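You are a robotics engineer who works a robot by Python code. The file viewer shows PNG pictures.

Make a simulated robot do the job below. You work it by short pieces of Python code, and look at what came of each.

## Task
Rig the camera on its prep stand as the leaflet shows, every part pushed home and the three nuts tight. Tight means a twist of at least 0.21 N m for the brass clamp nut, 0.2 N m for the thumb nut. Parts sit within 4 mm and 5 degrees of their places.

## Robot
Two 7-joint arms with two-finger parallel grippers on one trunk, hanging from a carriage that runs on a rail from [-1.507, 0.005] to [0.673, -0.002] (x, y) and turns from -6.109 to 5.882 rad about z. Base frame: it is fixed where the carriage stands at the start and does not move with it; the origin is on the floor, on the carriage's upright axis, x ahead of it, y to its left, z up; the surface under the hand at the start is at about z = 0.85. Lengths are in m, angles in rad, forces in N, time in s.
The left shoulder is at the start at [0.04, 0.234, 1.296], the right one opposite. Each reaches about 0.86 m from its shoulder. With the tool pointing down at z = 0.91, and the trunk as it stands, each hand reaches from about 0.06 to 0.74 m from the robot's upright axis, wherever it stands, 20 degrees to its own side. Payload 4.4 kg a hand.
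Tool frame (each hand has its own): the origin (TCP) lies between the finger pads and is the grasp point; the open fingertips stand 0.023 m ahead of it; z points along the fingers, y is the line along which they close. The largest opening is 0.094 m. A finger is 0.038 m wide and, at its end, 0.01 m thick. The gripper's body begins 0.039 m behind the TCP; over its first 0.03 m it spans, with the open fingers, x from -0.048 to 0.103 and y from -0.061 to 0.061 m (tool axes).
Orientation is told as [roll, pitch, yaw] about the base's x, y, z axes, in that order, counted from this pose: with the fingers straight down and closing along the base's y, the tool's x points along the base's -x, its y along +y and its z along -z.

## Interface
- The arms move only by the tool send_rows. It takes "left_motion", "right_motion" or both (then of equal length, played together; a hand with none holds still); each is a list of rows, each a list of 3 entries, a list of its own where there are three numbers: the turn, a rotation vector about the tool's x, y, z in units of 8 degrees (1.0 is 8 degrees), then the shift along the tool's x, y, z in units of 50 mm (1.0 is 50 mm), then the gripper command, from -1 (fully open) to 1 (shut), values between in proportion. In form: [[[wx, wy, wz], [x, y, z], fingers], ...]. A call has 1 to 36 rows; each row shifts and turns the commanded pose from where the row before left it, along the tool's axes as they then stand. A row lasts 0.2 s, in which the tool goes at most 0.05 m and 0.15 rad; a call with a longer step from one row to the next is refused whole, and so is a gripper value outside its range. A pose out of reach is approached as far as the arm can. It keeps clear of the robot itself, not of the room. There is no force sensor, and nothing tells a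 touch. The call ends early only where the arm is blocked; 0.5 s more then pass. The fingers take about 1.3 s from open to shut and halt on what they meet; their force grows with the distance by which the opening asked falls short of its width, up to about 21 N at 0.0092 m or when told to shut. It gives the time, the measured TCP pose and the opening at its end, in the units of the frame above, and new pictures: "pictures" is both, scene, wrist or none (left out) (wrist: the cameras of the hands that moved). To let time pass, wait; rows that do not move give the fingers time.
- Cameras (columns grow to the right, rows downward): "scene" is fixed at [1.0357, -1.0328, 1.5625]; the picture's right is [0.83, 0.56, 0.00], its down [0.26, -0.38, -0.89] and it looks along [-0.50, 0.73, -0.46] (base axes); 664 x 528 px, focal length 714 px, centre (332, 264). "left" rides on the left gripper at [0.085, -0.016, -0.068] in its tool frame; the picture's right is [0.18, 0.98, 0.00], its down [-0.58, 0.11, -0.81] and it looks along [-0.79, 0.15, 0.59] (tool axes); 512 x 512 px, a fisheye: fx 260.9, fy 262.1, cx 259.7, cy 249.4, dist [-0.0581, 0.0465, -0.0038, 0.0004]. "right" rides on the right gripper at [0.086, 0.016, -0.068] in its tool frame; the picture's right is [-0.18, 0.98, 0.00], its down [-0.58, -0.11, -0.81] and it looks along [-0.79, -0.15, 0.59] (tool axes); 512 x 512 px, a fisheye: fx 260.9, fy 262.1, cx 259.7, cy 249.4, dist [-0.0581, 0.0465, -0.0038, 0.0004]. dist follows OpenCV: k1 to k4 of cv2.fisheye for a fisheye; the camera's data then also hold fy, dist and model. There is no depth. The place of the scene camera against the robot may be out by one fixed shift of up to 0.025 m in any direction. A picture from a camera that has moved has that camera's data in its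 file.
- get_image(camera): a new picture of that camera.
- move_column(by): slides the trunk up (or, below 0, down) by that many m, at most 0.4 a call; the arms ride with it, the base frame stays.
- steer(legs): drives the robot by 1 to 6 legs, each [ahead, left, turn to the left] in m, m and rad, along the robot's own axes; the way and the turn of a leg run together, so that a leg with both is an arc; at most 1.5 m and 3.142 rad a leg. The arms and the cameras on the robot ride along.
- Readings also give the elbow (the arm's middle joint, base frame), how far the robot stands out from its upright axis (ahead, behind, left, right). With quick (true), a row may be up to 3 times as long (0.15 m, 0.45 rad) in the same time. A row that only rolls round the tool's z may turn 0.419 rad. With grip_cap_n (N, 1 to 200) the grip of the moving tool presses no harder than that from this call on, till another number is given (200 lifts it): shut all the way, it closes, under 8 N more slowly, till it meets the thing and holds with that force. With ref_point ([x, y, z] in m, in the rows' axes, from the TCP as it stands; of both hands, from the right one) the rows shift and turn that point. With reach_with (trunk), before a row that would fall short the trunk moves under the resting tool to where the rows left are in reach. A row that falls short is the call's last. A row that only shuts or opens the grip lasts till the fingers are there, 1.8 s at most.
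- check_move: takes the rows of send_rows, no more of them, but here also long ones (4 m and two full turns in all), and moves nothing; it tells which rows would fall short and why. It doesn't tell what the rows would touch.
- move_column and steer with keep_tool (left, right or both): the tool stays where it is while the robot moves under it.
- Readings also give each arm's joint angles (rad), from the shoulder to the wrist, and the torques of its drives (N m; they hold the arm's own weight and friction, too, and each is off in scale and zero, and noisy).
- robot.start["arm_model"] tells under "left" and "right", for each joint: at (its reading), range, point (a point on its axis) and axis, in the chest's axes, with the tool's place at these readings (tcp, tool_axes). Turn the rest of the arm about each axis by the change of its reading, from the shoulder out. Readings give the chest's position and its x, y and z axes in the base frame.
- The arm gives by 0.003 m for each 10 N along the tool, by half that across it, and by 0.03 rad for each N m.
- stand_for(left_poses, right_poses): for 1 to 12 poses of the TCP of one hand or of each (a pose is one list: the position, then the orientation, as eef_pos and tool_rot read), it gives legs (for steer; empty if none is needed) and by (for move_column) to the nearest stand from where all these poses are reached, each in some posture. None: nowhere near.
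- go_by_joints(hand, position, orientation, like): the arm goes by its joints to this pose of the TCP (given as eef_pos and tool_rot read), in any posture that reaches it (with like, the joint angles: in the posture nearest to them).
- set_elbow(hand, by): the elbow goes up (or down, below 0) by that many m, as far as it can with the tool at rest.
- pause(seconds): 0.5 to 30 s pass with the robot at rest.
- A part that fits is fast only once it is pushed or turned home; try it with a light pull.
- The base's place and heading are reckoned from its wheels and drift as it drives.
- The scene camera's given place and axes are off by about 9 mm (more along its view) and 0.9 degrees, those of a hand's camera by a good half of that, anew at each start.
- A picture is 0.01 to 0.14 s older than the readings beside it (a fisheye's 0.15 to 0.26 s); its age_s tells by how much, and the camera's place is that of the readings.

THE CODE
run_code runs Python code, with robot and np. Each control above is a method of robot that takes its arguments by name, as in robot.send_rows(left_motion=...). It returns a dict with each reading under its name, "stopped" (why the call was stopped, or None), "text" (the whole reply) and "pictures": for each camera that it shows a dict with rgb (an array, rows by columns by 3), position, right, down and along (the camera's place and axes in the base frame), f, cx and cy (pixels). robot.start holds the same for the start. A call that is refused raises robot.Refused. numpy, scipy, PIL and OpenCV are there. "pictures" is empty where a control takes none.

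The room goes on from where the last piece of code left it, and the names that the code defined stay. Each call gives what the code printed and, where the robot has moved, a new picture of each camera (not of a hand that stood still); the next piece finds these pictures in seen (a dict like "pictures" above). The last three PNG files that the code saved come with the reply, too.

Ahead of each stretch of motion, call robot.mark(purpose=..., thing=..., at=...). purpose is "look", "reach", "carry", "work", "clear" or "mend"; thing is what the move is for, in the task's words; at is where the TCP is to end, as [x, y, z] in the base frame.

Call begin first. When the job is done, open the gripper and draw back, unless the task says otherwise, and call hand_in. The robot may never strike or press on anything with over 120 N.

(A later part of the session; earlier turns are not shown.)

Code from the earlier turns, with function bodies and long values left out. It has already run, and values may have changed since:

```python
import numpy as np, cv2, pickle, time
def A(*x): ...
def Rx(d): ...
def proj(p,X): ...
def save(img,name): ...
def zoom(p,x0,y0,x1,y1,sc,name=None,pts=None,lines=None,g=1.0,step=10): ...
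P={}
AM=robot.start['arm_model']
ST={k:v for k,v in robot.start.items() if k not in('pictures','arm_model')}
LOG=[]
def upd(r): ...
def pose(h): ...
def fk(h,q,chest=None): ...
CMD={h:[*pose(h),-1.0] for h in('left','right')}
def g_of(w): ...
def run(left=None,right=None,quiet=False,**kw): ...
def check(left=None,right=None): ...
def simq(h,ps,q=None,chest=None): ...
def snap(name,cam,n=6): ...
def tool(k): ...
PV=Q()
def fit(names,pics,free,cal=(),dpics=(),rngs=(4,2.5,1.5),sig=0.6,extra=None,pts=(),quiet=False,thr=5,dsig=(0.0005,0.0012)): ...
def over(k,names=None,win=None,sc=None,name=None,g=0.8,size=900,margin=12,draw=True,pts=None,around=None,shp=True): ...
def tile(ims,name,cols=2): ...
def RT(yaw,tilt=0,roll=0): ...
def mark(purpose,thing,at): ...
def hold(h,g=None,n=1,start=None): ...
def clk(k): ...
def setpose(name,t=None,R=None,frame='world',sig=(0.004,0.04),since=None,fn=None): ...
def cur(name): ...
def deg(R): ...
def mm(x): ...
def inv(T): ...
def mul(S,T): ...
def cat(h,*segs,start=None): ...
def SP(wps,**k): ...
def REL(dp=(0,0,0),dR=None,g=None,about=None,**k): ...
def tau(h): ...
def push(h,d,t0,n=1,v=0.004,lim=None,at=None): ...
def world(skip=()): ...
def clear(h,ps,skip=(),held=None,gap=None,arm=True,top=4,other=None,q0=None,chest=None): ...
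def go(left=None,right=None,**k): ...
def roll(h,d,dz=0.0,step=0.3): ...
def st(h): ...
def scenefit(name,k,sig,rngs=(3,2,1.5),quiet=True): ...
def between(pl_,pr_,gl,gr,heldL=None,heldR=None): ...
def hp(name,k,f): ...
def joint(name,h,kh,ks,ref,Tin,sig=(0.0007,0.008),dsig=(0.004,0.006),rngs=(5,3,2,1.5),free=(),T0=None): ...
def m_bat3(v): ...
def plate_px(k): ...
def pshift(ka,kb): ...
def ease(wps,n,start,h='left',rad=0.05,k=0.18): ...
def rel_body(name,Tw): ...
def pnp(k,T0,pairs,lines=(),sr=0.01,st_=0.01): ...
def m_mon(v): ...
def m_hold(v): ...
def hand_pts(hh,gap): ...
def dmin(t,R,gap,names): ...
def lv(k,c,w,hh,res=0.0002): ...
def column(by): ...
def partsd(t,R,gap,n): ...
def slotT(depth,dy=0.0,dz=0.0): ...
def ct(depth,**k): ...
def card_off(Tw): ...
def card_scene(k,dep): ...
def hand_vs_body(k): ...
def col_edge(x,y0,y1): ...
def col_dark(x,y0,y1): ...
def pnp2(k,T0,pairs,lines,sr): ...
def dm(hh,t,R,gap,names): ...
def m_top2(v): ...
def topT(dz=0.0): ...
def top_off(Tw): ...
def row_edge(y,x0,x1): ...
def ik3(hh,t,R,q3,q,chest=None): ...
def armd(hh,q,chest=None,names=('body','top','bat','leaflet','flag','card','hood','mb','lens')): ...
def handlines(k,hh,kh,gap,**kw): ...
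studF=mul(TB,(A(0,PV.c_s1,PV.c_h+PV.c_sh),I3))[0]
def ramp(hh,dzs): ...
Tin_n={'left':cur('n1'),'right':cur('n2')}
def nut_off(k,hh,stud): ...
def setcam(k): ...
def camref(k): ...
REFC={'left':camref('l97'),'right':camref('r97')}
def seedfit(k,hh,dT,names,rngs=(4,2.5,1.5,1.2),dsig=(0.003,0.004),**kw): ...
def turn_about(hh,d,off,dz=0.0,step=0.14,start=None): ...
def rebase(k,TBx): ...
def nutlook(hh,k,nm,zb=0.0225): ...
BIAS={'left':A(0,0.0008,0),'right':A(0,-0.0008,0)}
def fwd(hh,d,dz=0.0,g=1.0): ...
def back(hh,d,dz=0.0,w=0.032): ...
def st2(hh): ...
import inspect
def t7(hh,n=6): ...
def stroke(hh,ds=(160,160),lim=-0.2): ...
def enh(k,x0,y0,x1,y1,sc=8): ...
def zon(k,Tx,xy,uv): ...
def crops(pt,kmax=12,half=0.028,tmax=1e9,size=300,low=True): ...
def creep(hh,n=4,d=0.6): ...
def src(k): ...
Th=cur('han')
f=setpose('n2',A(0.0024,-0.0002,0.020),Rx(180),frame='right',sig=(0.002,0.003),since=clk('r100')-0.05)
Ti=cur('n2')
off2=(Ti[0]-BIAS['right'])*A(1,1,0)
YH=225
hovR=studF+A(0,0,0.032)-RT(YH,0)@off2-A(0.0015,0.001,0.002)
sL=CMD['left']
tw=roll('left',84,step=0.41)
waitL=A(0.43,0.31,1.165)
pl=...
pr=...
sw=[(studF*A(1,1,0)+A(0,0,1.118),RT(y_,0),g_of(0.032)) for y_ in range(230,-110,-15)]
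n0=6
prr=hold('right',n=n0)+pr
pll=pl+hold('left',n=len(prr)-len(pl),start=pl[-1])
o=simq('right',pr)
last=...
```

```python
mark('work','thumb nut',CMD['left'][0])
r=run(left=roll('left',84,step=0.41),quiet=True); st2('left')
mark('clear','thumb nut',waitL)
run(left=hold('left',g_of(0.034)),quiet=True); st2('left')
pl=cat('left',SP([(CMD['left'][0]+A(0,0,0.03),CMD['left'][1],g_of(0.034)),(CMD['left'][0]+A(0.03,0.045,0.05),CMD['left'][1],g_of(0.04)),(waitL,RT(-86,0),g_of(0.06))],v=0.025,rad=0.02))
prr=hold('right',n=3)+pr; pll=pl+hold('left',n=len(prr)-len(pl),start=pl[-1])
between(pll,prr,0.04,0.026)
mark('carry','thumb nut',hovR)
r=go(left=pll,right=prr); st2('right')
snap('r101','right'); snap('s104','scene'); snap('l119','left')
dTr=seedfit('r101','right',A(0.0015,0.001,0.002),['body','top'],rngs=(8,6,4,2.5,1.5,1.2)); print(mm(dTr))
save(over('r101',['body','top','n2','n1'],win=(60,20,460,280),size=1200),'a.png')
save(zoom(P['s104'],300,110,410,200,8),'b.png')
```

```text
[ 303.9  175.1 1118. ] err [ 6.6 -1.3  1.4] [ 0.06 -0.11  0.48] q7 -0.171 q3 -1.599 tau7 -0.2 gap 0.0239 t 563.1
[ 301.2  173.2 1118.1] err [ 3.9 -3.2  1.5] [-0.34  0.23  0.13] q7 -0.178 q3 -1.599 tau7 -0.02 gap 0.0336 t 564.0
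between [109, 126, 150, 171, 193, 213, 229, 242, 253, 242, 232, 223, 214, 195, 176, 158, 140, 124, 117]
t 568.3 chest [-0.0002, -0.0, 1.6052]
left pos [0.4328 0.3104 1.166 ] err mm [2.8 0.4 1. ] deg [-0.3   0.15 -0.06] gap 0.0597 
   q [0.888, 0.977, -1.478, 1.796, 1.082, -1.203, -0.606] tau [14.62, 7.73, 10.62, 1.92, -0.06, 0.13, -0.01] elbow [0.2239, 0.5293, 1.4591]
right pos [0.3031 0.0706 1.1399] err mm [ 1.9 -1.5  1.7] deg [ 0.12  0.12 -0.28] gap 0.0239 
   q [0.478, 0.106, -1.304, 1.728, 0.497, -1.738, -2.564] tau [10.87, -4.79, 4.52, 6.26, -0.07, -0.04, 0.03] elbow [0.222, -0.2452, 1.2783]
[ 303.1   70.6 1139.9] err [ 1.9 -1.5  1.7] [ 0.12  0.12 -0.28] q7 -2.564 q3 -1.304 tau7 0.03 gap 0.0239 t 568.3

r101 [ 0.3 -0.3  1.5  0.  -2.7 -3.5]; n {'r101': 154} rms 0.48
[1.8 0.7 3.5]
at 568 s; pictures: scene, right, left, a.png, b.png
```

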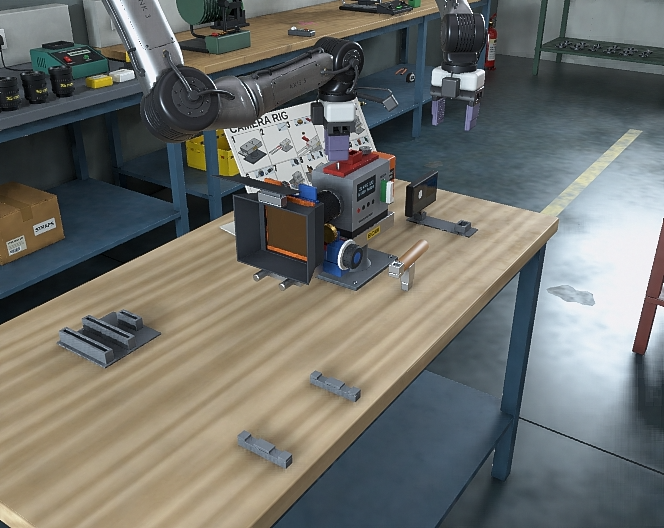

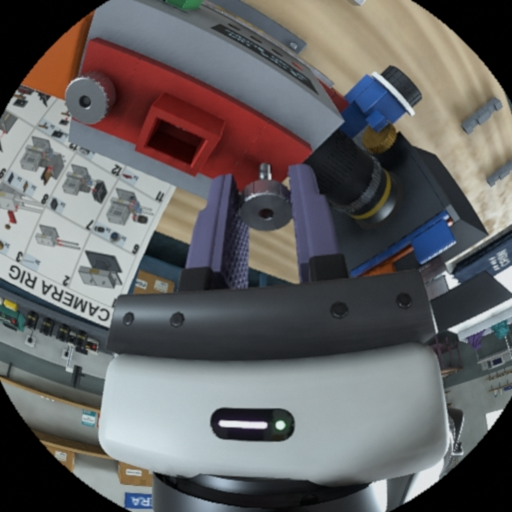

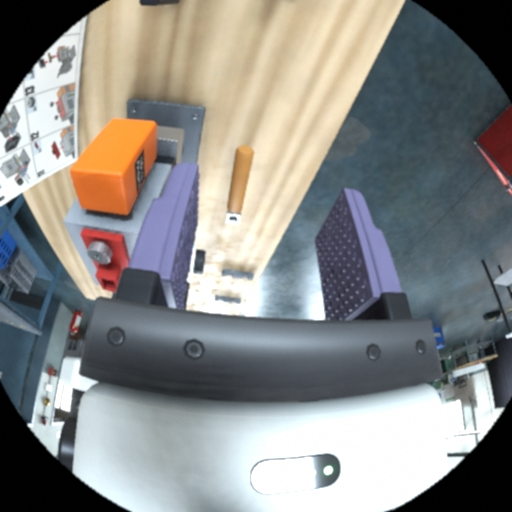

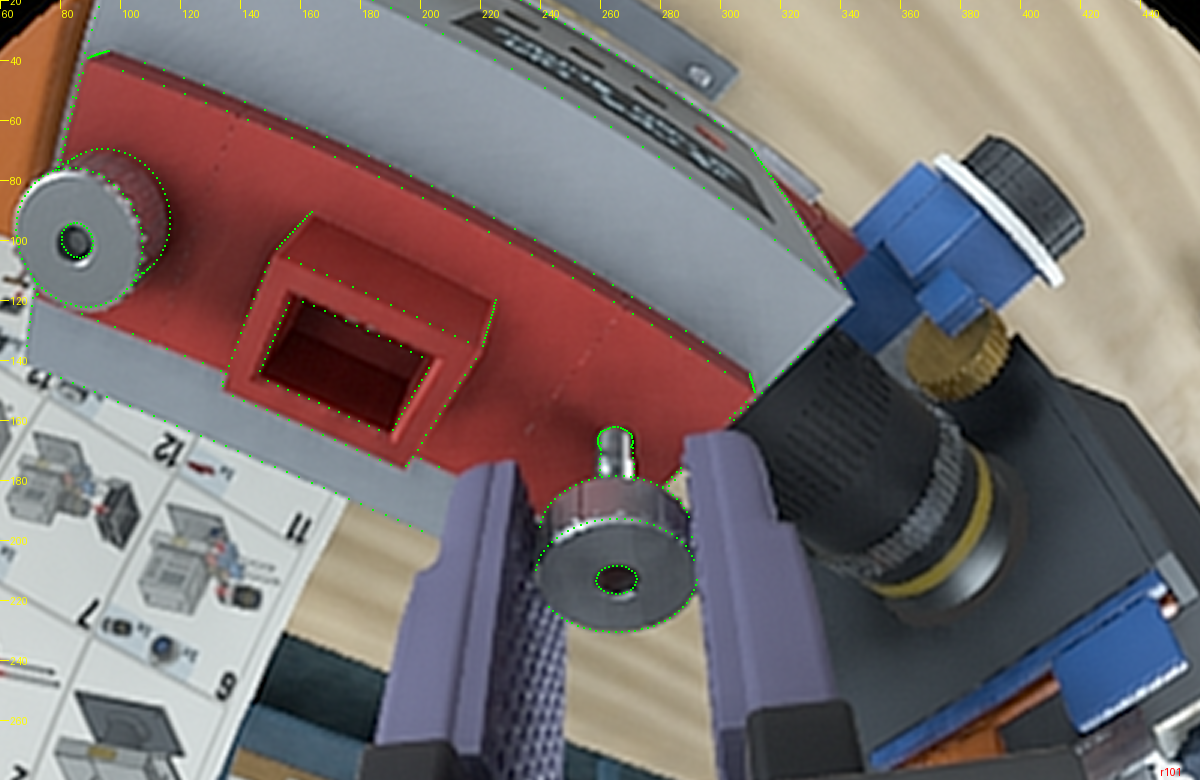

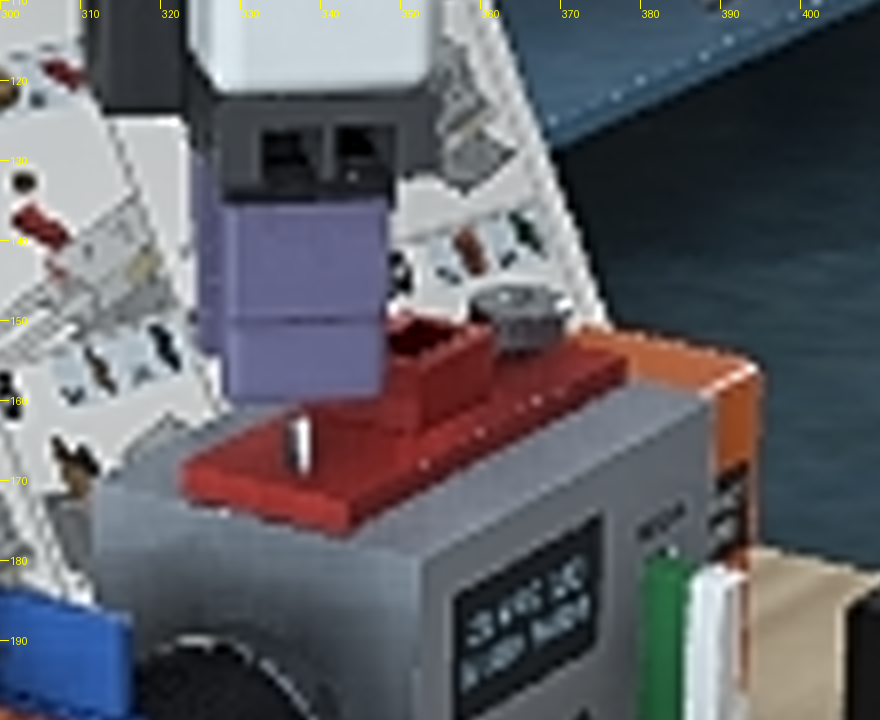

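```python
Tin_n['right']=cur('n2')
print(nut_off('r101','right',studF), mm(tool('r101')[0]), mm(CMD['right'][0]))
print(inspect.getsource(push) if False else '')
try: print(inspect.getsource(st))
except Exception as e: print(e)
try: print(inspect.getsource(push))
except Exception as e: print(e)
check(right=[(CMD['right'][0],RT(225+d_,0),1) for d_ in range(10,71,10)])
check(right=[(CMD['right'][0]-A(0,0,0.02),RT(225-d_,0),1) for d_ in range(20,341,20)])
```

```text
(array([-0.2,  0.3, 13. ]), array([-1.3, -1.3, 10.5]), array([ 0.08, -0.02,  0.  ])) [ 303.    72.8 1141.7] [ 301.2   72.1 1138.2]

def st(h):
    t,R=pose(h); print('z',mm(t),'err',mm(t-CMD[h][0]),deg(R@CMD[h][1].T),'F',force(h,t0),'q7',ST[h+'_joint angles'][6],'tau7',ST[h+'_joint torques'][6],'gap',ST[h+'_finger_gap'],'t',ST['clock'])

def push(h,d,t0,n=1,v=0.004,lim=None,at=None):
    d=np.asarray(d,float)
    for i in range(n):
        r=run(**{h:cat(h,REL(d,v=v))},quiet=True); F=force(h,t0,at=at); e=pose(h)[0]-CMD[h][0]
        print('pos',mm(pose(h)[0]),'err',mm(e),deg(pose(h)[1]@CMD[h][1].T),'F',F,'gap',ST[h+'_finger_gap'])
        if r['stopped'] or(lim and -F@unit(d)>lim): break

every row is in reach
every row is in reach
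at 568 s; pictures: scene
```

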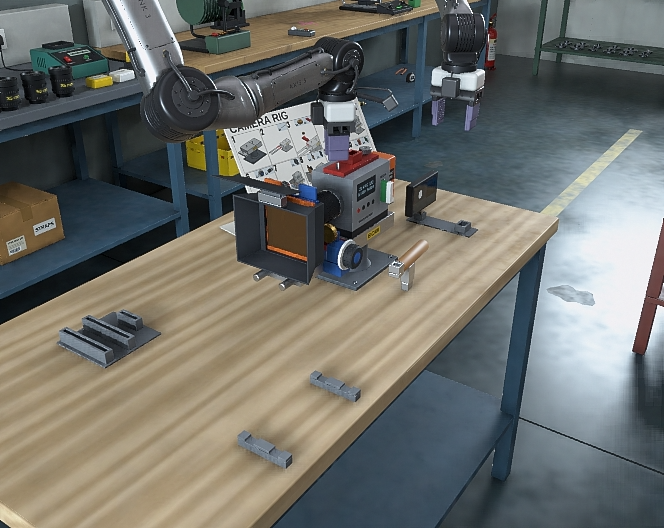

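```python
h='right'; t0=tau(h)
mark('carry','thumb nut',CMD[h][0]+A(0,0,-0.017))
run(right=cat(h,REL((0.0002,-0.0003,-0.008),v=0.004)),quiet=True); st(h); t0=tau(h)
push(h,(0,0,-0.003),t0,n=4,v=0.003,lim=4.5)
snap('r102','right')
dTr=seedfit('r102','right',pose(h)[0]-CMD[h][0]+A(0,0.002,0.0015),['body','top'],rngs=(6,4,2.5,1.5,1.2)); print(mm(dTr),nut_off('r102','right',studF))
save(over('r102',['body','top','n2','n1'],win=(120,60,380,260),size=1000),'a.png')
```

```text
z [ 303.7   71.8 1132. ] err [2.3 0.  1.8] [ 0.16  0.16 -0.28] F [ 0.2 -0.   0.1] q7 -2.567 tau7 -0.01 gap 0.0239 t 569.4
pos [ 303.1   71.8 1130.3] err [1.7 0.  3.1] [-0.04  0.04  0.01] F [ 0.  -0.1 -1. ] gap 0.0239
pos [ 301.9   70.6 1127.3] err [ 0.5 -1.2  3.1] [0.04 0.12 0.18] F [-1.8 -1.7  4.5] gap 0.0239
pos [ 301.3   70.5 1122.7] err [-0.1 -1.3  1.5] [0.12 0.04 0.18] F [-0.6 -0.6  0.8] gap 0.0239
pos [ 301.6   70.3 1121.8] err [ 0.2 -1.5  3.6] [0.08 0.   0.07] F [-1.9 -2.8  7.5] gap 0.0239

r102 [ 0.6  0.8  0.8 -0.8 -1.2 -5.4]; n {'r102': 137} rms 0.48
[0.8 1.3 5.9] (array([-1.1,  0.6, -4.6]), array([-2.2, -1. , -7.1]), array([ 0.01, -0.04, -0.  ]))
at 571 s; pictures: scene, right, a.png
```

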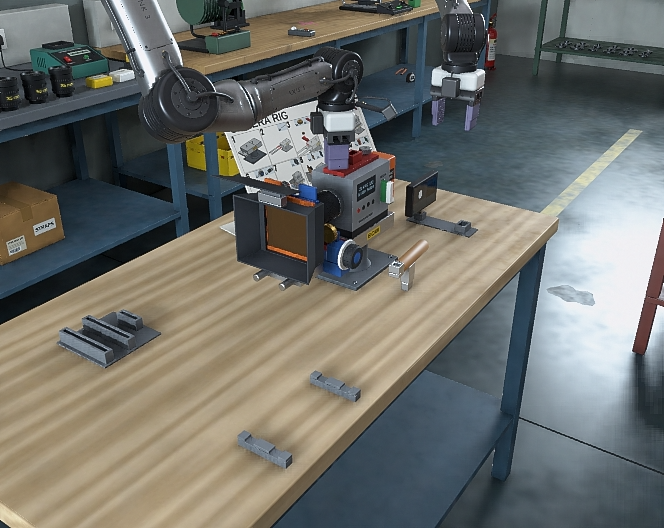

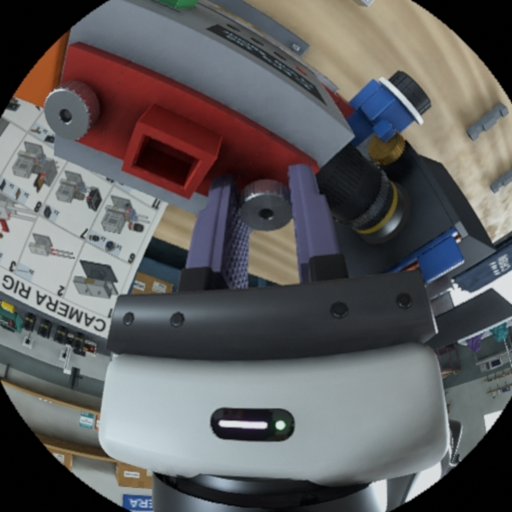

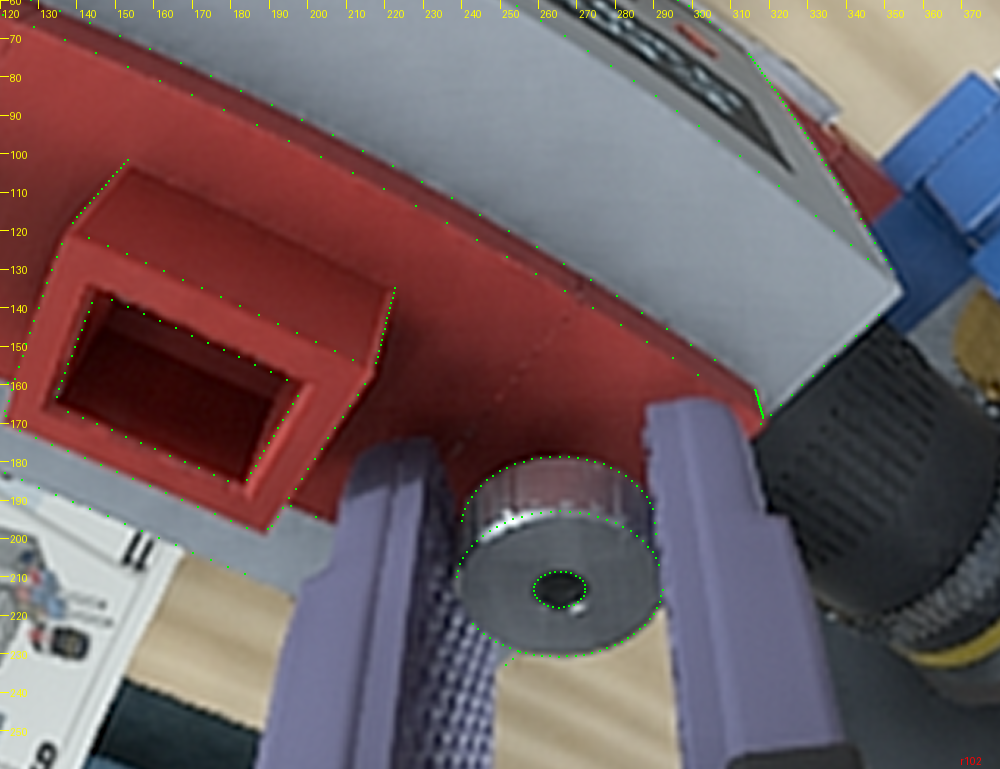

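```python
mark('work','thumb nut',studF*A(1,1,0)+A(0,0,1.118))
def roll_ref(hh,d,off,step=0.40):
    n=int(np.ceil(abs(np.radians(d))/step)); end=turn_about(hh,d,off)[-1]
    r=robot.send_rows(**{hh+'_motion':[[[0,0,d/n/8.0],[0,0,0],CMD[hh][2]]]*n},ref_point=[float(x) for x in off])
    upd(r)
    if not r['stopped']: CMD[hh]=type(CMD[hh])(end) if isinstance(CMD[hh],(list,tuple)) else end
    else: print(r['text'][:400])
    return r
try:
    r=roll_ref('right',120,off2,step=0.25)
except robot.Refused as e:
    print('refused',e); r=run(right=turn_about('right',120,off2),quiet=True)
st(h)
```

```text
z [ 301.9   75.3 1120.6] err [-1.1  0.5  2.4] [ 0.2  -0.07  0.31] F [ 5.3 -0.5  0.1] q7 -1.03 tau7 0.08 gap 0.0242 t 573.6
at 574 s; pictures: scene, right
```

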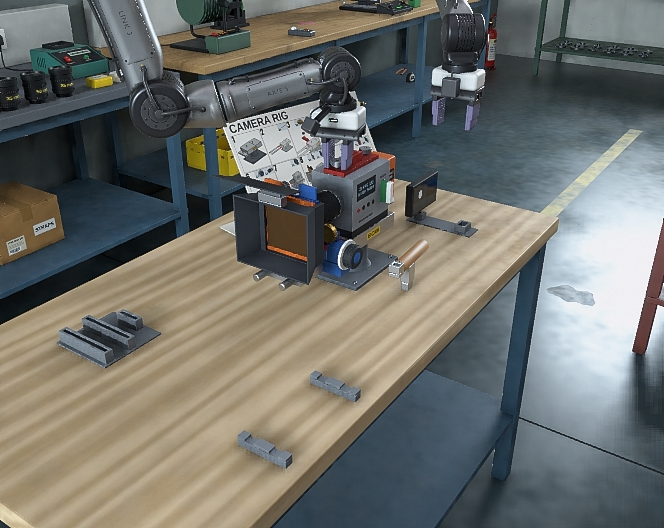

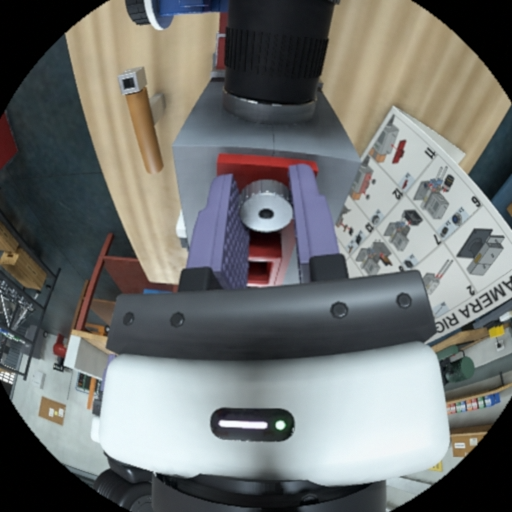

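```python
Wd=world(skip=('n2',))
q=np.array(ST['right_joint angles']); print(q,armd('right',q),ST['right_elbow'])
for q3 in (-1.6,-1.3,-1.0,-0.6,-0.2,0.2,0.6):
    qq,e=ik3('right',A(0.303,0.074,1.117),RT(-100,0),q3,np.array([q[0],q[1],q3,q[3],q[4],q[5],2.3]))
    print(q3,np.round(qq,2),round(e,3),armd('right',qq))
```

```text
[ 0.049 -0.138 -0.815  1.67  -0.059 -1.799 -1.03 ] ((94, 'flag'), array([  79. , -160.1, 1238.9])) [0.0811, -0.1639, 1.2375]
-1.6 [ 0.74  0.12 -1.6   1.54  0.85 -1.43  2.98] 0.288 ((97, 'flag'), array([ 291. , -247.6, 1326.4]))
-1.3 [ 0.45  0.09 -1.3   1.64  0.46 -1.67  2.98] 0.083 ((52, 'flag'), array([ 209.8, -238.3, 1270.3]))
-1.0 [ 0.2  -0.02 -1.    1.66  0.16 -1.78  2.77] 0.0 ((58, 'flag'), array([ 129.6, -200.8, 1241.9]))
-0.6 [-0.11 -0.31 -0.6   1.66 -0.32 -1.74  2.29] 0.0 ((120, 'body'), array([  28.5, -102. , 1253.6]))
-0.2 [-0.14 -0.38 -0.2   1.69 -0.12 -1.67  1.9 ] 0.464 ((86, 'flag'), array([  21.4,  -88.8, 1259.1]))
0.2 [ 0.02 -0.38  0.2   1.48  0.13 -1.77  1.61] 0.98 ((6, 'flag'), array([  79. , -100.5, 1256.3]))
0.6 [ 0.76 -0.38  0.6   0.05 -0.52 -1.37  2.02] 0.996 ((90, 'flag'), array([ 302. , -111.6, 1366. ]))
at 574 s; pictures: none, as the robot has not moved
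```

```python
r=roll_ref('right',200,off2,step=0.39); st(h); print(armd('right',np.array(ST['right_joint angles'])),[ST[k] for k in ST if 'right joints allow' in k])
t_,R_,g_=CMD[h]
r=go(right=[(t_,R_,g_of(0.032))],quiet=True); st2(h)
im=nutlook('right','r103','n2',zb=0.020); save(im,'a.png')
```

```text
z [ 302.4   69.1 1120.1] err [-0.1 -1.9  1.9] [ 0.23 -0.02 -0.23] F [ 6.  -6.1 -1.7] q7 2.389 tau7 0.08 gap 0.0242 t 575.9
((104, 'flag'), array([  62.3, -148.6, 1240.3])) [[0.0, -6.283]]
[ 302.1   69.6 1120.2] err [-0.4 -1.4  2. ] [0.18 0.04 0.12] q7 2.382 q3 -0.75 tau7 0.0 gap 0.0318 t 576.8
r103 nut in tool [ 0.9  1.1 20.5] world off [1.2 0.8 0. ] yaw -95
at 577 s; pictures: scene, right, a.png
```

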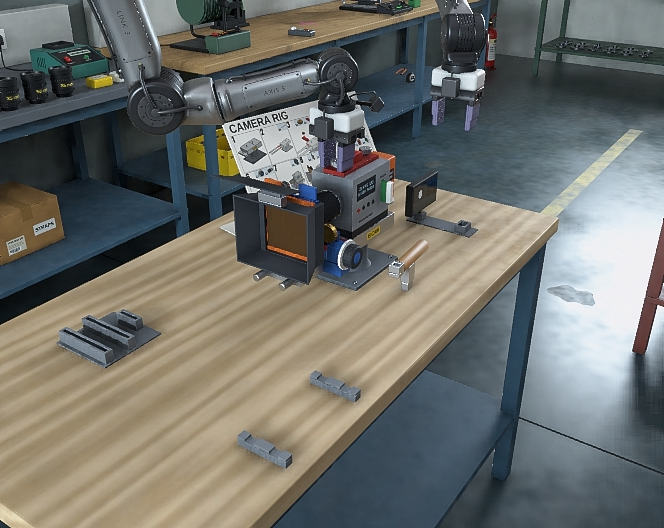

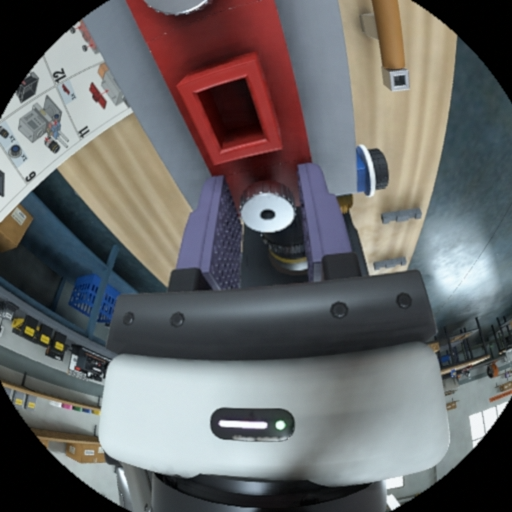

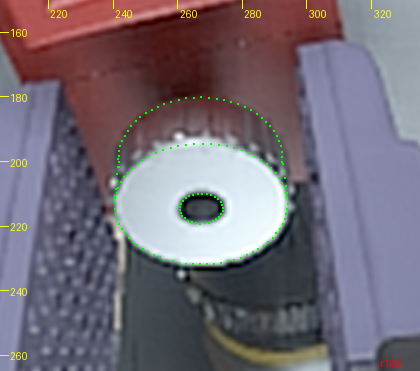

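```python
run(right=cat(h,REL((0.0007,0.0014,-0.0008),v=0.004))+[(CMD[h][0]+A(0.0007,0.0014,-0.0008),R_2,g_2) for _,R_2,g_2 in roll(h,-360,step=0.41)],quiet=True); st2(h)
im1=nutlook('right','r104','n2',zb=0.020)
r=fwd('right',360,dz=0.0)
print(r['stopped'])
r=back('right',360,dz=-0.001)
im2=nutlook('right','r105','n2',zb=0.020); tile([im1,im2],'a.png',2)
```

```text
[ 303.6   72.3 1119.9] err [ 0.4 -0.1  2.5] [0.29 0.03 0.12] q7 -2.683 q3 -2.169 tau7 0.08 gap 0.0318 t 580.7
r104 nut in tool [-0.8  0.2 19. ] world off [ 0.1 -0.8  0. ] yaw -95
  fwd [ 303.6   72.3 1118.8] err [ 0.4 -0.1  1.4] [ 0.17 -0.02 -0.34] q7 2.412 q3 -0.766 tau7 0.02 gap 0.0238 t 585.0
None
  back [ 303.9   71.9 1118.6] err [ 0.7 -0.5  2.2] [0.18 0.1  0.18] q7 -2.686 q3 -2.169 tau7 0.04 gap 0.032 t 589.9
r105 nut in tool [-0.5  0.3 18.9] world off [ 0.2 -0.5  0. ] yaw -95
at 590 s; pictures: scene, a.png
```

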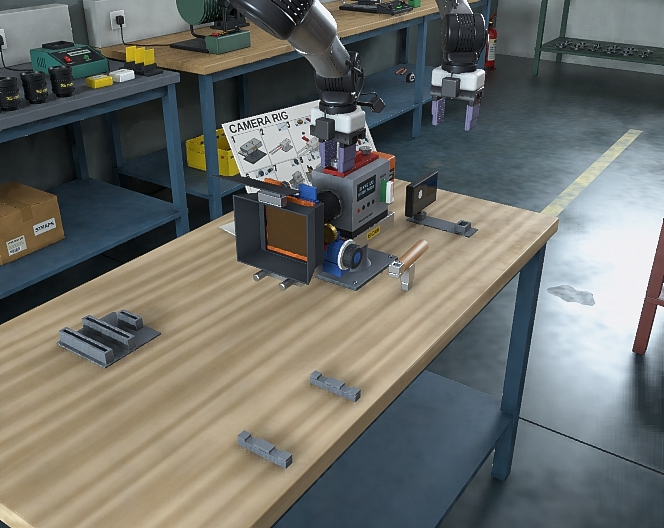

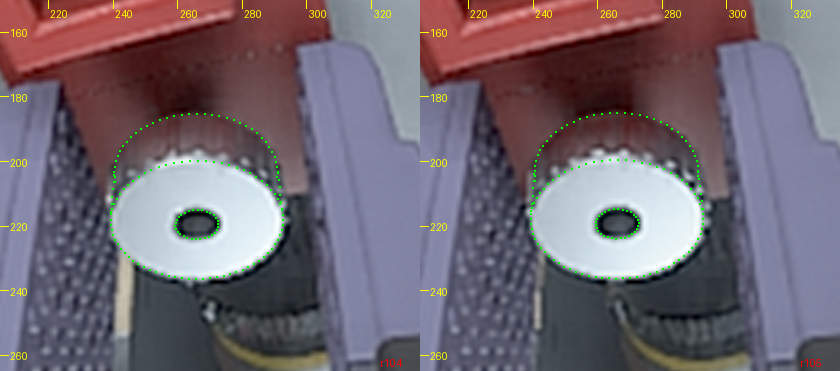

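```python
ims=[]
seated=False
for i in range(2):
    r=fwd('right',360)
    if r['stopped'] or abs(ST['right_joint torques'][6])>0.15: seated=True; break
    r=back('right',360,dz=-0.0005 if i==0 else 0.0)
    ims.append(nutlook('right','r%d'%(106+i),'n2',zb=0.020))
print(seated)
if ims: tile(ims,'a.png',2)
```

```text
fwd [ 304.6   70.7 1117.7] err [ 1.4 -1.7  1.3] [ 0.07  0.11 -0.45] q7 2.407 q3 -0.761 tau7 0.08 gap 0.024 t 594.3
  back [ 304.7   70.9 1117.3] err [ 1.5 -1.5  1.4] [ 0.16 -0.13  0.35] q7 -2.677 q3 -2.187 tau7 0.05 gap 0.0317 t 598.8
r106 nut in tool [-0.1  0.5 18.9] world off [ 0.5 -0.1  0. ] yaw -95
  fwd [ 304.2   71.  1116.9] err [ 1.  -1.4  1. ] [ 0.1  -0.12 -0.17] q7 2.428 q3 -0.782 tau7 0.12 gap 0.0239 t 603.5
  back [ 303.8   72.5 1118.5] err [0.6 0.1 2.6] [ 0.16 -0.13  0.23] q7 -2.672 q3 -2.189 tau7 0.04 gap 0.0318 t 608.3
r107 nut in tool [ 0.1  0.3 20.2] world off [0.3 0.  0. ] yaw -95
False
at 608 s; pictures: scene, a.png
```

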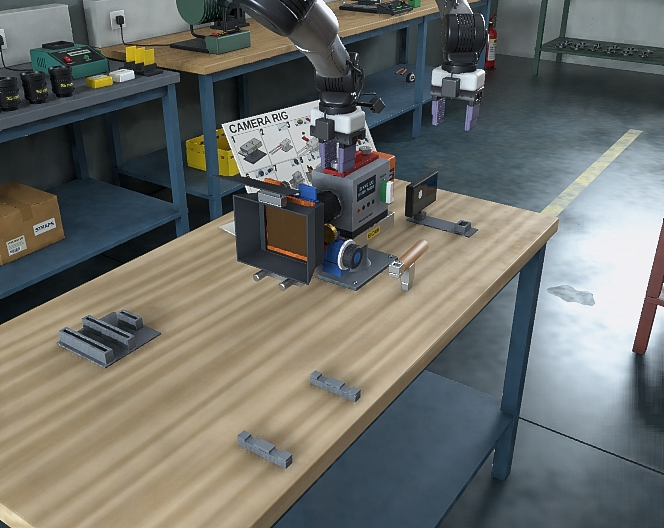

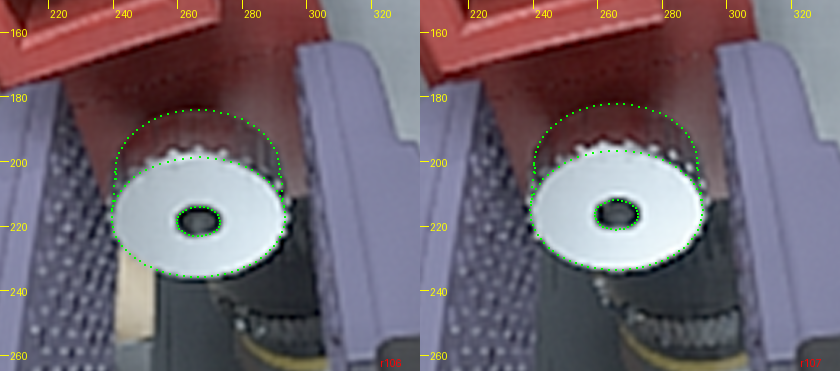

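```python
run(right=hold(h,1.0),quiet=True); st2(h)
tot=0
for d_ in (90,90,90):
    r=run(right=roll(h,d_,step=0.41),quiet=True); st2(h); tot+=d_
    if ST['right_joint torques'][6]>0.145 or r['stopped']: break
print(tot)
snap('r108','right')
for i in range(3): creep('right',2,1.5)
snap('r109','right')
tile([enh(k,232,175,298,215) for k in ('r108','r109')],'a.png',1)
```

```text
[ 303.4   72.5 1118.4] err [0.2 0.1 2.5] [ 0.16 -0.13  0.23] q7 -2.674 q3 -2.189 tau7 -0.01 gap 0.0238 t 609.0
[ 303.3   72.7 1118.8] err [0.1 0.3 2.9] [-0.05  0.12  0.33] q7 -1.285 q3 -1.897 tau7 0.12 gap 0.0242 t 610.2
[ 303.4   72.  1118.8] err [ 0.2 -0.4  2.9] [ 0.29 -0.02  0.2 ] q7 0.054 q3 -1.564 tau7 0.19 gap 0.0237 t 611.5
180
dur 0.6 lag 0.28 q7 0.094 tau7 0.22 gap 0.0242
dur 0.6 lag 0.53 q7 0.134 tau7 0.21 gap 0.0242
dur 0.6 lag 0.43 q7 0.178 tau7 0.23 gap 0.0242
at 613 s; pictures: scene, right, a.png
```

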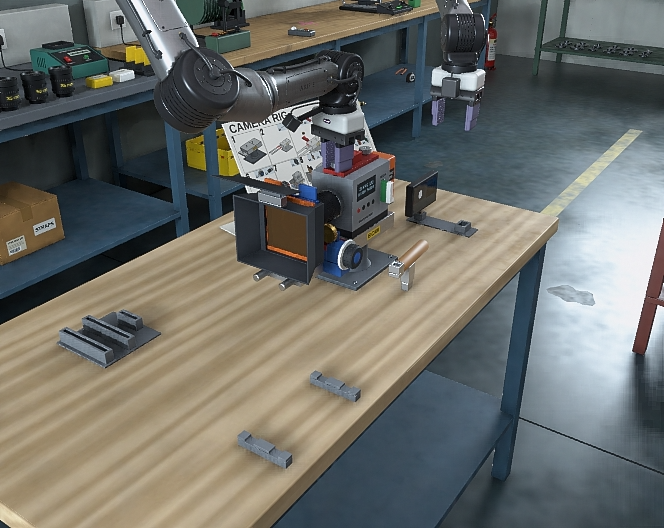

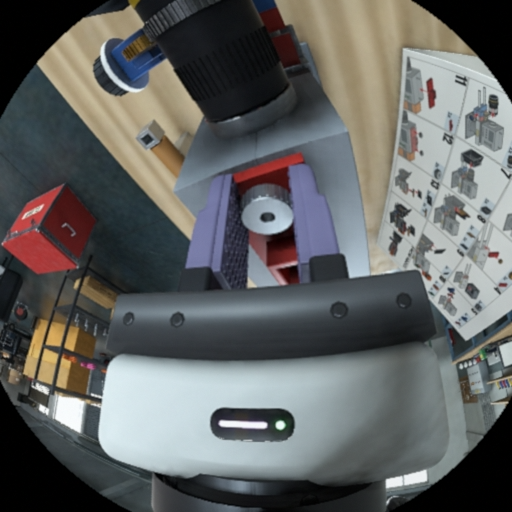

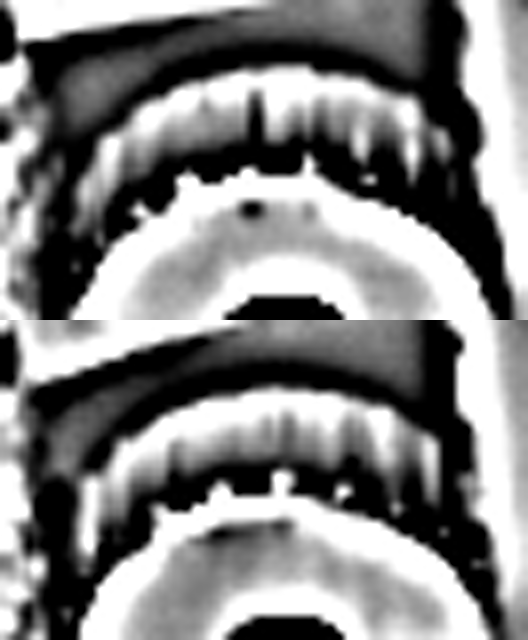

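```python
TQ=[]
for i in range(7):
    x=creep('right',2,1.6); TQ.append(x)
    if len(TQ)>=3 and max(TQ)>=0.26 and x<max(TQ)-0.04: break
print(TQ)
```

```text
dur 0.6 lag 0.19 q7 0.225 tau7 0.15 gap 0.0242
dur 0.5 lag 0.64 q7 0.265 tau7 0.09 gap 0.0242
dur 0.7 lag 0.24 q7 0.316 tau7 0.12 gap 0.024
dur 0.6 lag 0.46 q7 0.358 tau7 0.18 gap 0.0239
dur 0.6 lag 0.45 q7 0.4 tau7 0.21 gap 0.0237
dur 0.5 lag 0.67 q7 0.443 tau7 0.18 gap 0.0237
dur 0.6 lag 0.72 q7 0.487 tau7 0.22 gap 0.0237
[0.15, 0.09, 0.12, 0.18, 0.21, 0.18, 0.22]
at 617 s; pictures: scene, right
```

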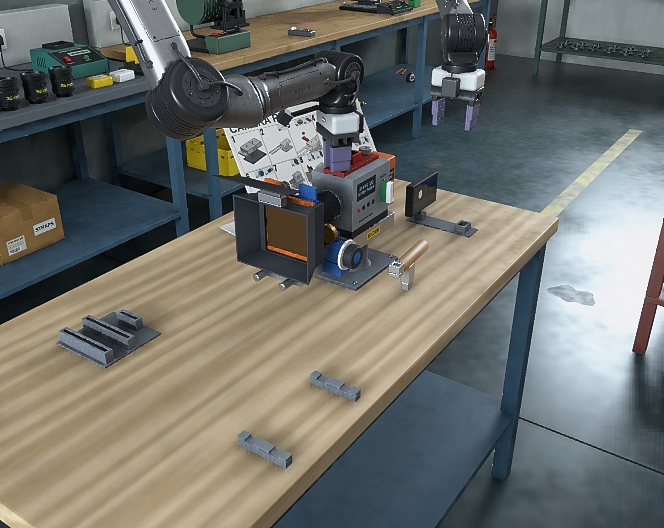

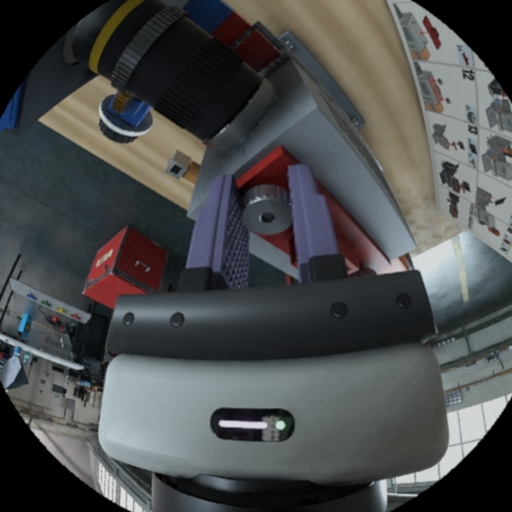

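```python
setpose('n2',studF*A(1,1,0)+A(0,0,1.0984),np.eye(3))
print(np.round(RT(0,20),2))
def campose(hh,t,R):
    ref=REFC[hh]; M=R@ref[1]; return dict(P['r109' if hh=='right' else 'l119'],position=t+R@ref[0],right=M[:,0],down=M[:,1],along=M[:,2])
sock=topT(0)[0]+A(0,0,0.0255)
for t_,y_,tl in ((A(0.15,-0.01,1.17),40,0),(A(0.15,-0.01,1.17),40,30),(A(0.15,-0.01,1.17),40,-30),(A(0.16,0.0,1.17),0,30),(A(0.16,0.0,1.17),0,-30),(A(0.17,0.0,1.16),-10,0),(A(0.17,0.0,1.16),-25,0)):
    p=campose('right',t_,RT(y_,tl)); print(t_,y_,tl,np.round(proj(p,sock)),np.round(proj(p,sock+A(0,-0.0547,0.065))),round(np.linalg.norm(p['position']-sock),3))
Wd=world(skip=('han',))
RH=RT(-86,0); gH=Th[0]+Th[1]@A(0,0.005,0.0678)
cL=A(0.005,0.001,0.002)
pl=cat('left',SP([(A(0.455,0.19,1.09),RH,g_of(0.055)),(gH+A(0.003,0.005,0.08),RH,g_of(0.055)),(gH,RH,g_of(0.055))],v=0.02,rad=0.04))
clear('left',pl,top=7)
print(cur('card')[0])
```

```text
[[-0.94  0.    0.34]
 [ 0.    1.    0.  ]
 [-0.34  0.   -0.94]]
[ 0.15 -0.01  1.17] 40 0 [147. 290.] [ 98. 323.] 0.321
[ 0.15 -0.01  1.17] 40 30 [138. 337.] [ 91. 377.] 0.328
[ 0.15 -0.01  1.17] 40 -30 [157. 245.] [102. 270.] 0.295
[0.16 0.   1.17] 0 30 [ 77. 308.] [ 12. 347.] 0.291
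[0.16 0.   1.17] 0 -30 [140. 222.] [ 74. 243.] 0.271
[0.17 0.   1.16] -10 0 [ 97. 258.] [ 24. 289.] 0.268
[0.17 0.   1.16] -25 0 [ 86. 243.] [  6. 273.] 0.253
left [('han/hand', 13.8, 15), ('body/arm', 15.7, 16), ('card/hand', 22.0, 11), ('n1/arm', 26.7, 16), ('card/arm', 27.6, 16), ('top/arm', 27.6, 16), ('stand/hand', 37.3, 16)] ik 0.0 [ 0.65  0.2  -1.55  0.78  0.94 -0.86 -0.68]
[0.339  0.1689 1.0078]
at 617 s; pictures: none, as the robot has not moved
```

```python
print(P['r109'].keys(), mm(REFC['right'][0]), np.round(REFC['right'][1],2), sock)
def fproj(hh,t,R,X):
    ref=REFC[hh]; M=R@ref[1]; c=t+R@ref[0]; d=M.T@(X-c); th=np.arctan2(np.hypot(d[0],d[1]),d[2]); rr=th*(1-0.0581*th**2+0.0465*th**4)/np.hypot(d[0],d[1]); return np.round([259.7+260.9*rr*d[0],249.4+262.1*rr*d[1]]),round(np.linalg.norm(d),3)
for t_,y_,tl in ((A(0.15,-0.01,1.17),40,0),(A(0.15,-0.01,1.17),40,30),(A(0.15,-0.01,1.17),40,-30),(A(0.16,0.0,1.17),0,30),(A(0.17,0.0,1.16),-10,0),(A(0.17,0.0,1.16),-25,0)):
    print(t_,y_,tl,fproj('right',t_,RT(y_,tl),sock),fproj('right',t_,RT(y_,tl),sock+A(0,-0.0547,0.065)),np.round(RT(y_,tl)[:,2],2),np.round(RT(y_,tl)[:,0],2))
```

```text
dict_keys(['position', 'right', 'down', 'along', 'f', 'cx', 'cy', 'fy', 'dist', 'model', 'age_s', 'rgb', 'cam', 'st', 'nom', 'tool', 'cmd', 'M']) [ 87.3  13.2 -74. ] [[-0.18 -0.58 -0.79]
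 [ 0.98 -0.1  -0.15]
 [ 0.01 -0.8   0.59]] [0.3047 0.1257 1.1127]
[ 0.15 -0.01  1.17] 40 0 (array([297., 304.]), 0.321) (array([257., 350.]), 0.271) [ 0.  0. -1.] [-0.77 -0.64  0.  ]
[ 0.15 -0.01  1.17] 40 30 (array([288., 215.]), 0.328) (array([255., 270.]), 0.288) [ 0.38  0.32 -0.87] [-0.66 -0.56 -0.5 ]
[ 0.15 -0.01  1.17] 40 -30 (array([301., 394.]), 0.295) (array([251., 432.]), 0.237) [-0.38 -0.32 -0.87] [-0.66 -0.56  0.5 ]
[0.16 0.   1.17] 0 30 (array([395., 192.]), 0.291) (array([357., 258.]), 0.264) [ 0.5   0.   -0.87] [-0.87  0.   -0.5 ]
[0.17 0.   1.16] -10 0 (array([434., 254.]), 0.268) (array([399., 331.]), 0.229) [ 0.  0. -1.] [-0.98  0.17  0.  ]
[0.17 0.   1.16] -25 0 (array([469., 224.]), 0.253) (array([441., 313.]), 0.217) [ 0.  0. -1.] [-0.91  0.42  0.  ]
at 617 s; pictures: none, as the robot has not moved
```

```python
parkR=A(0.155,-0.01,1.165); RP=RT(-15,20)
print(fproj('right',parkR,RP,sock),fproj('right',parkR,RP,sock+A(0,-0.0547,0.065)))
tw=roll('right',100,step=0.41); s1=(tw[-1][0],tw[-1][1],g_of(0.034))
pr=cat('right',SP([(s1[0]+A(0,0,0.032),s1[1],s1[2]),(s1[0]+A(-0.05,-0.025,0.055),RT(-38,4),s1[2]),(parkR,RP,s1[2])],v=0.025,rad=0.02),start=s1)
Wd=world()
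clear('right',pr,top=5)
c=check(right=tw+pr)
preH=gH+A(0,0.003,0.062)-cL
pl=cat('left',SP([(A(0.452,0.19,1.09),RH,g_of(0.055)),(preH+A(0.002,0.004,0.03),RH,g_of(0.055)),(preH,RH,g_of(0.055))],v=0.022,rad=0.04))
print(len(pr),len(pl))
pll=hold('left',n=5)+pl; prr=pr+hold('right',n=len(pll)-len(pr),start=pr[-1])
between(pll,prr,0.055,0.034)
assert 'every row' in c['text']
mark('work','thumb nut',CMD['right'][0])
r=run(right=tw,quiet=True); st2('right')
mark('clear','thumb nut',parkR)
run(right=hold('right',g_of(0.034)),quiet=True)
r=run(right=pr[:5],quiet=True); st2('right')
mark('reach','handle',preH)
prr=pr[5:]+hold('right',n=len(pl)-len(pr)+5,start=pr[-1])
r=go(left=pl,right=prr)
snap('l120','left'); snap('r110','right'); snap('s105','scene')
Wd=world(skip=('han',)); print(armd('left',np.array(ST['left_joint angles'])))
```

```text
(array([445., 205.]), 0.283) (array([410., 278.]), 0.255)
right [('top/hand', 4.3, 0), ('n2/hand', 8.3, 0), ('body/hand', 14.5, 0), ('lens/hand', 57.9, 0), ('n1/hand', 60.1, 0)] ik 0.0 [ 0.15  0.3  -1.52  2.19 -0.19 -1.97  1.71]
every row is in reach
9 13
between [164, 173, 191, 209, 233, 239, 248, 260, 277, 268, 262, 256, 252, 245, 238, 232, 228, 227]
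[ 304.1   72.4 1118.6] err [0.9 0.  2.7] [0.45 0.11 0.1 ] q7 1.819 q3 -0.986 tau7 0.11 gap 0.0239 t 618.8
[ 233.8   36.2 1173. ] err [-0.1  0.1  3.2] [0.5  0.23 0.15] q7 1.785 q3 -1.176 tau7 0.0 gap 0.0336 t 621.1
t 624.2 chest [-0.0002, 0.0005, 1.6062]
left pos [0.4438 0.1249 0.9791] err mm [ 3.1 -1.9 -0.2] deg [-0.3   0.15  0.23] gap 0.0545 
   q [0.707, 0.349, -1.552, 1.131, 0.887, -1.011, -0.52] tau [16.9, 2.1, 8.18, 3.09, -0.16, 0.07, 0.05] elbow [0.2792, 0.3333, 1.3311]
right pos [ 0.1538 -0.012   1.1661] err mm [-1.2 -2.   1.1] deg [0.15 0.14 0.2 ] gap 0.0336 
   q [0.152, 0.3, -1.518, 2.192, -0.187, -1.963, 1.705] tau [3.43, -1.35, 1.3, 6.55, -0.22, 0.0, 0.02] elbow [0.0986, -0.316, 1.2395]
((54, 'body'), array([ 276.6,  332.9, 1330.9]))
at 624 s; pictures: scene, right, left
```

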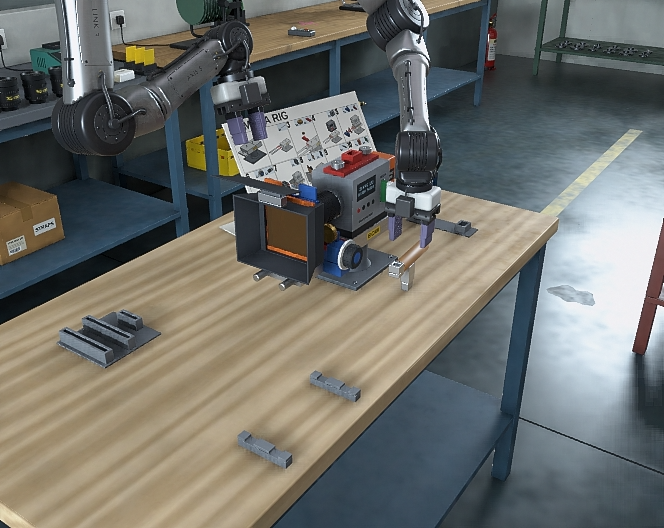

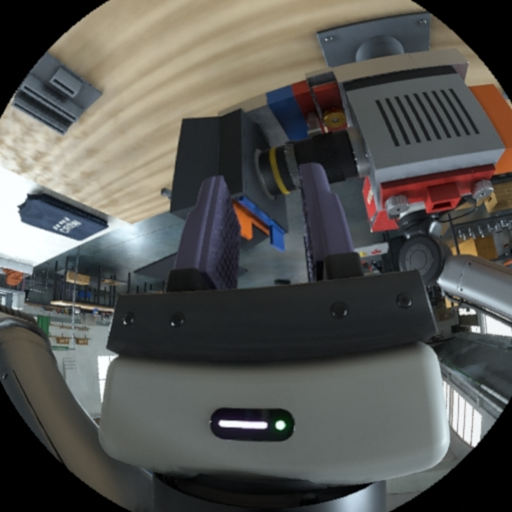

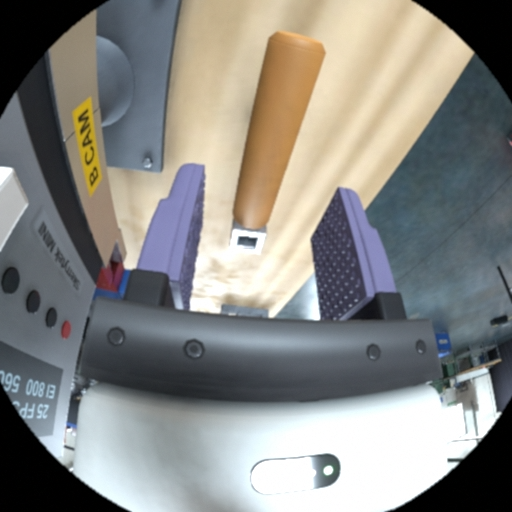

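```python
k='l120'
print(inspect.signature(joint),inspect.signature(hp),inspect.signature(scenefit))
dT=seedfit(k,'left',A(0.005,0.001,0.002),['han'],rngs=(10,7,4,2.5,1.5,1.2),dsig=(0.004,0.003)); print(mm(dT))
Ti=mul(inv(tool(k)),cur('han')); print('handle in tool',mm(Ti[0]),deg(Ti[1]@(RT(-90,0).T).T))
save(over(k,['han','body','stand'],win=(60,10,400,290),size=1000),'a.png')
dTr=seedfit('r110','right',A(-0.001,0.0,0.002),['body','top','n1','n2'],rngs=(6,4,2.5,1.5,1.2)); print(mm(dTr))
save(over('r110',['body','top','n1','n2'],win=(340,120,512,260),size=1000),'b.png')
tile([zoom(P['l116'],400,0,512,230,4),zoom(P['l117'],400,0,512,230,4),zoom(P['l118'],400,0,512,230,4)],'c.png',3)
```

```text
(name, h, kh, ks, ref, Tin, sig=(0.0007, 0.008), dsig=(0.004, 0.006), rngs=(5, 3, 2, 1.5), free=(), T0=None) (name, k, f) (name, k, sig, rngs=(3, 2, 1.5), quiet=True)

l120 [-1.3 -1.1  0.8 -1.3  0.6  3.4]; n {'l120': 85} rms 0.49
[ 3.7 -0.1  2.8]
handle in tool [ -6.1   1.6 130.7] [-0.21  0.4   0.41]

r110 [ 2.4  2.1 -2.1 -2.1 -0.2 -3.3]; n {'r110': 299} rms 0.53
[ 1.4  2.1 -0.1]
at 624 s; pictures: a.png, b.png, c.png
```

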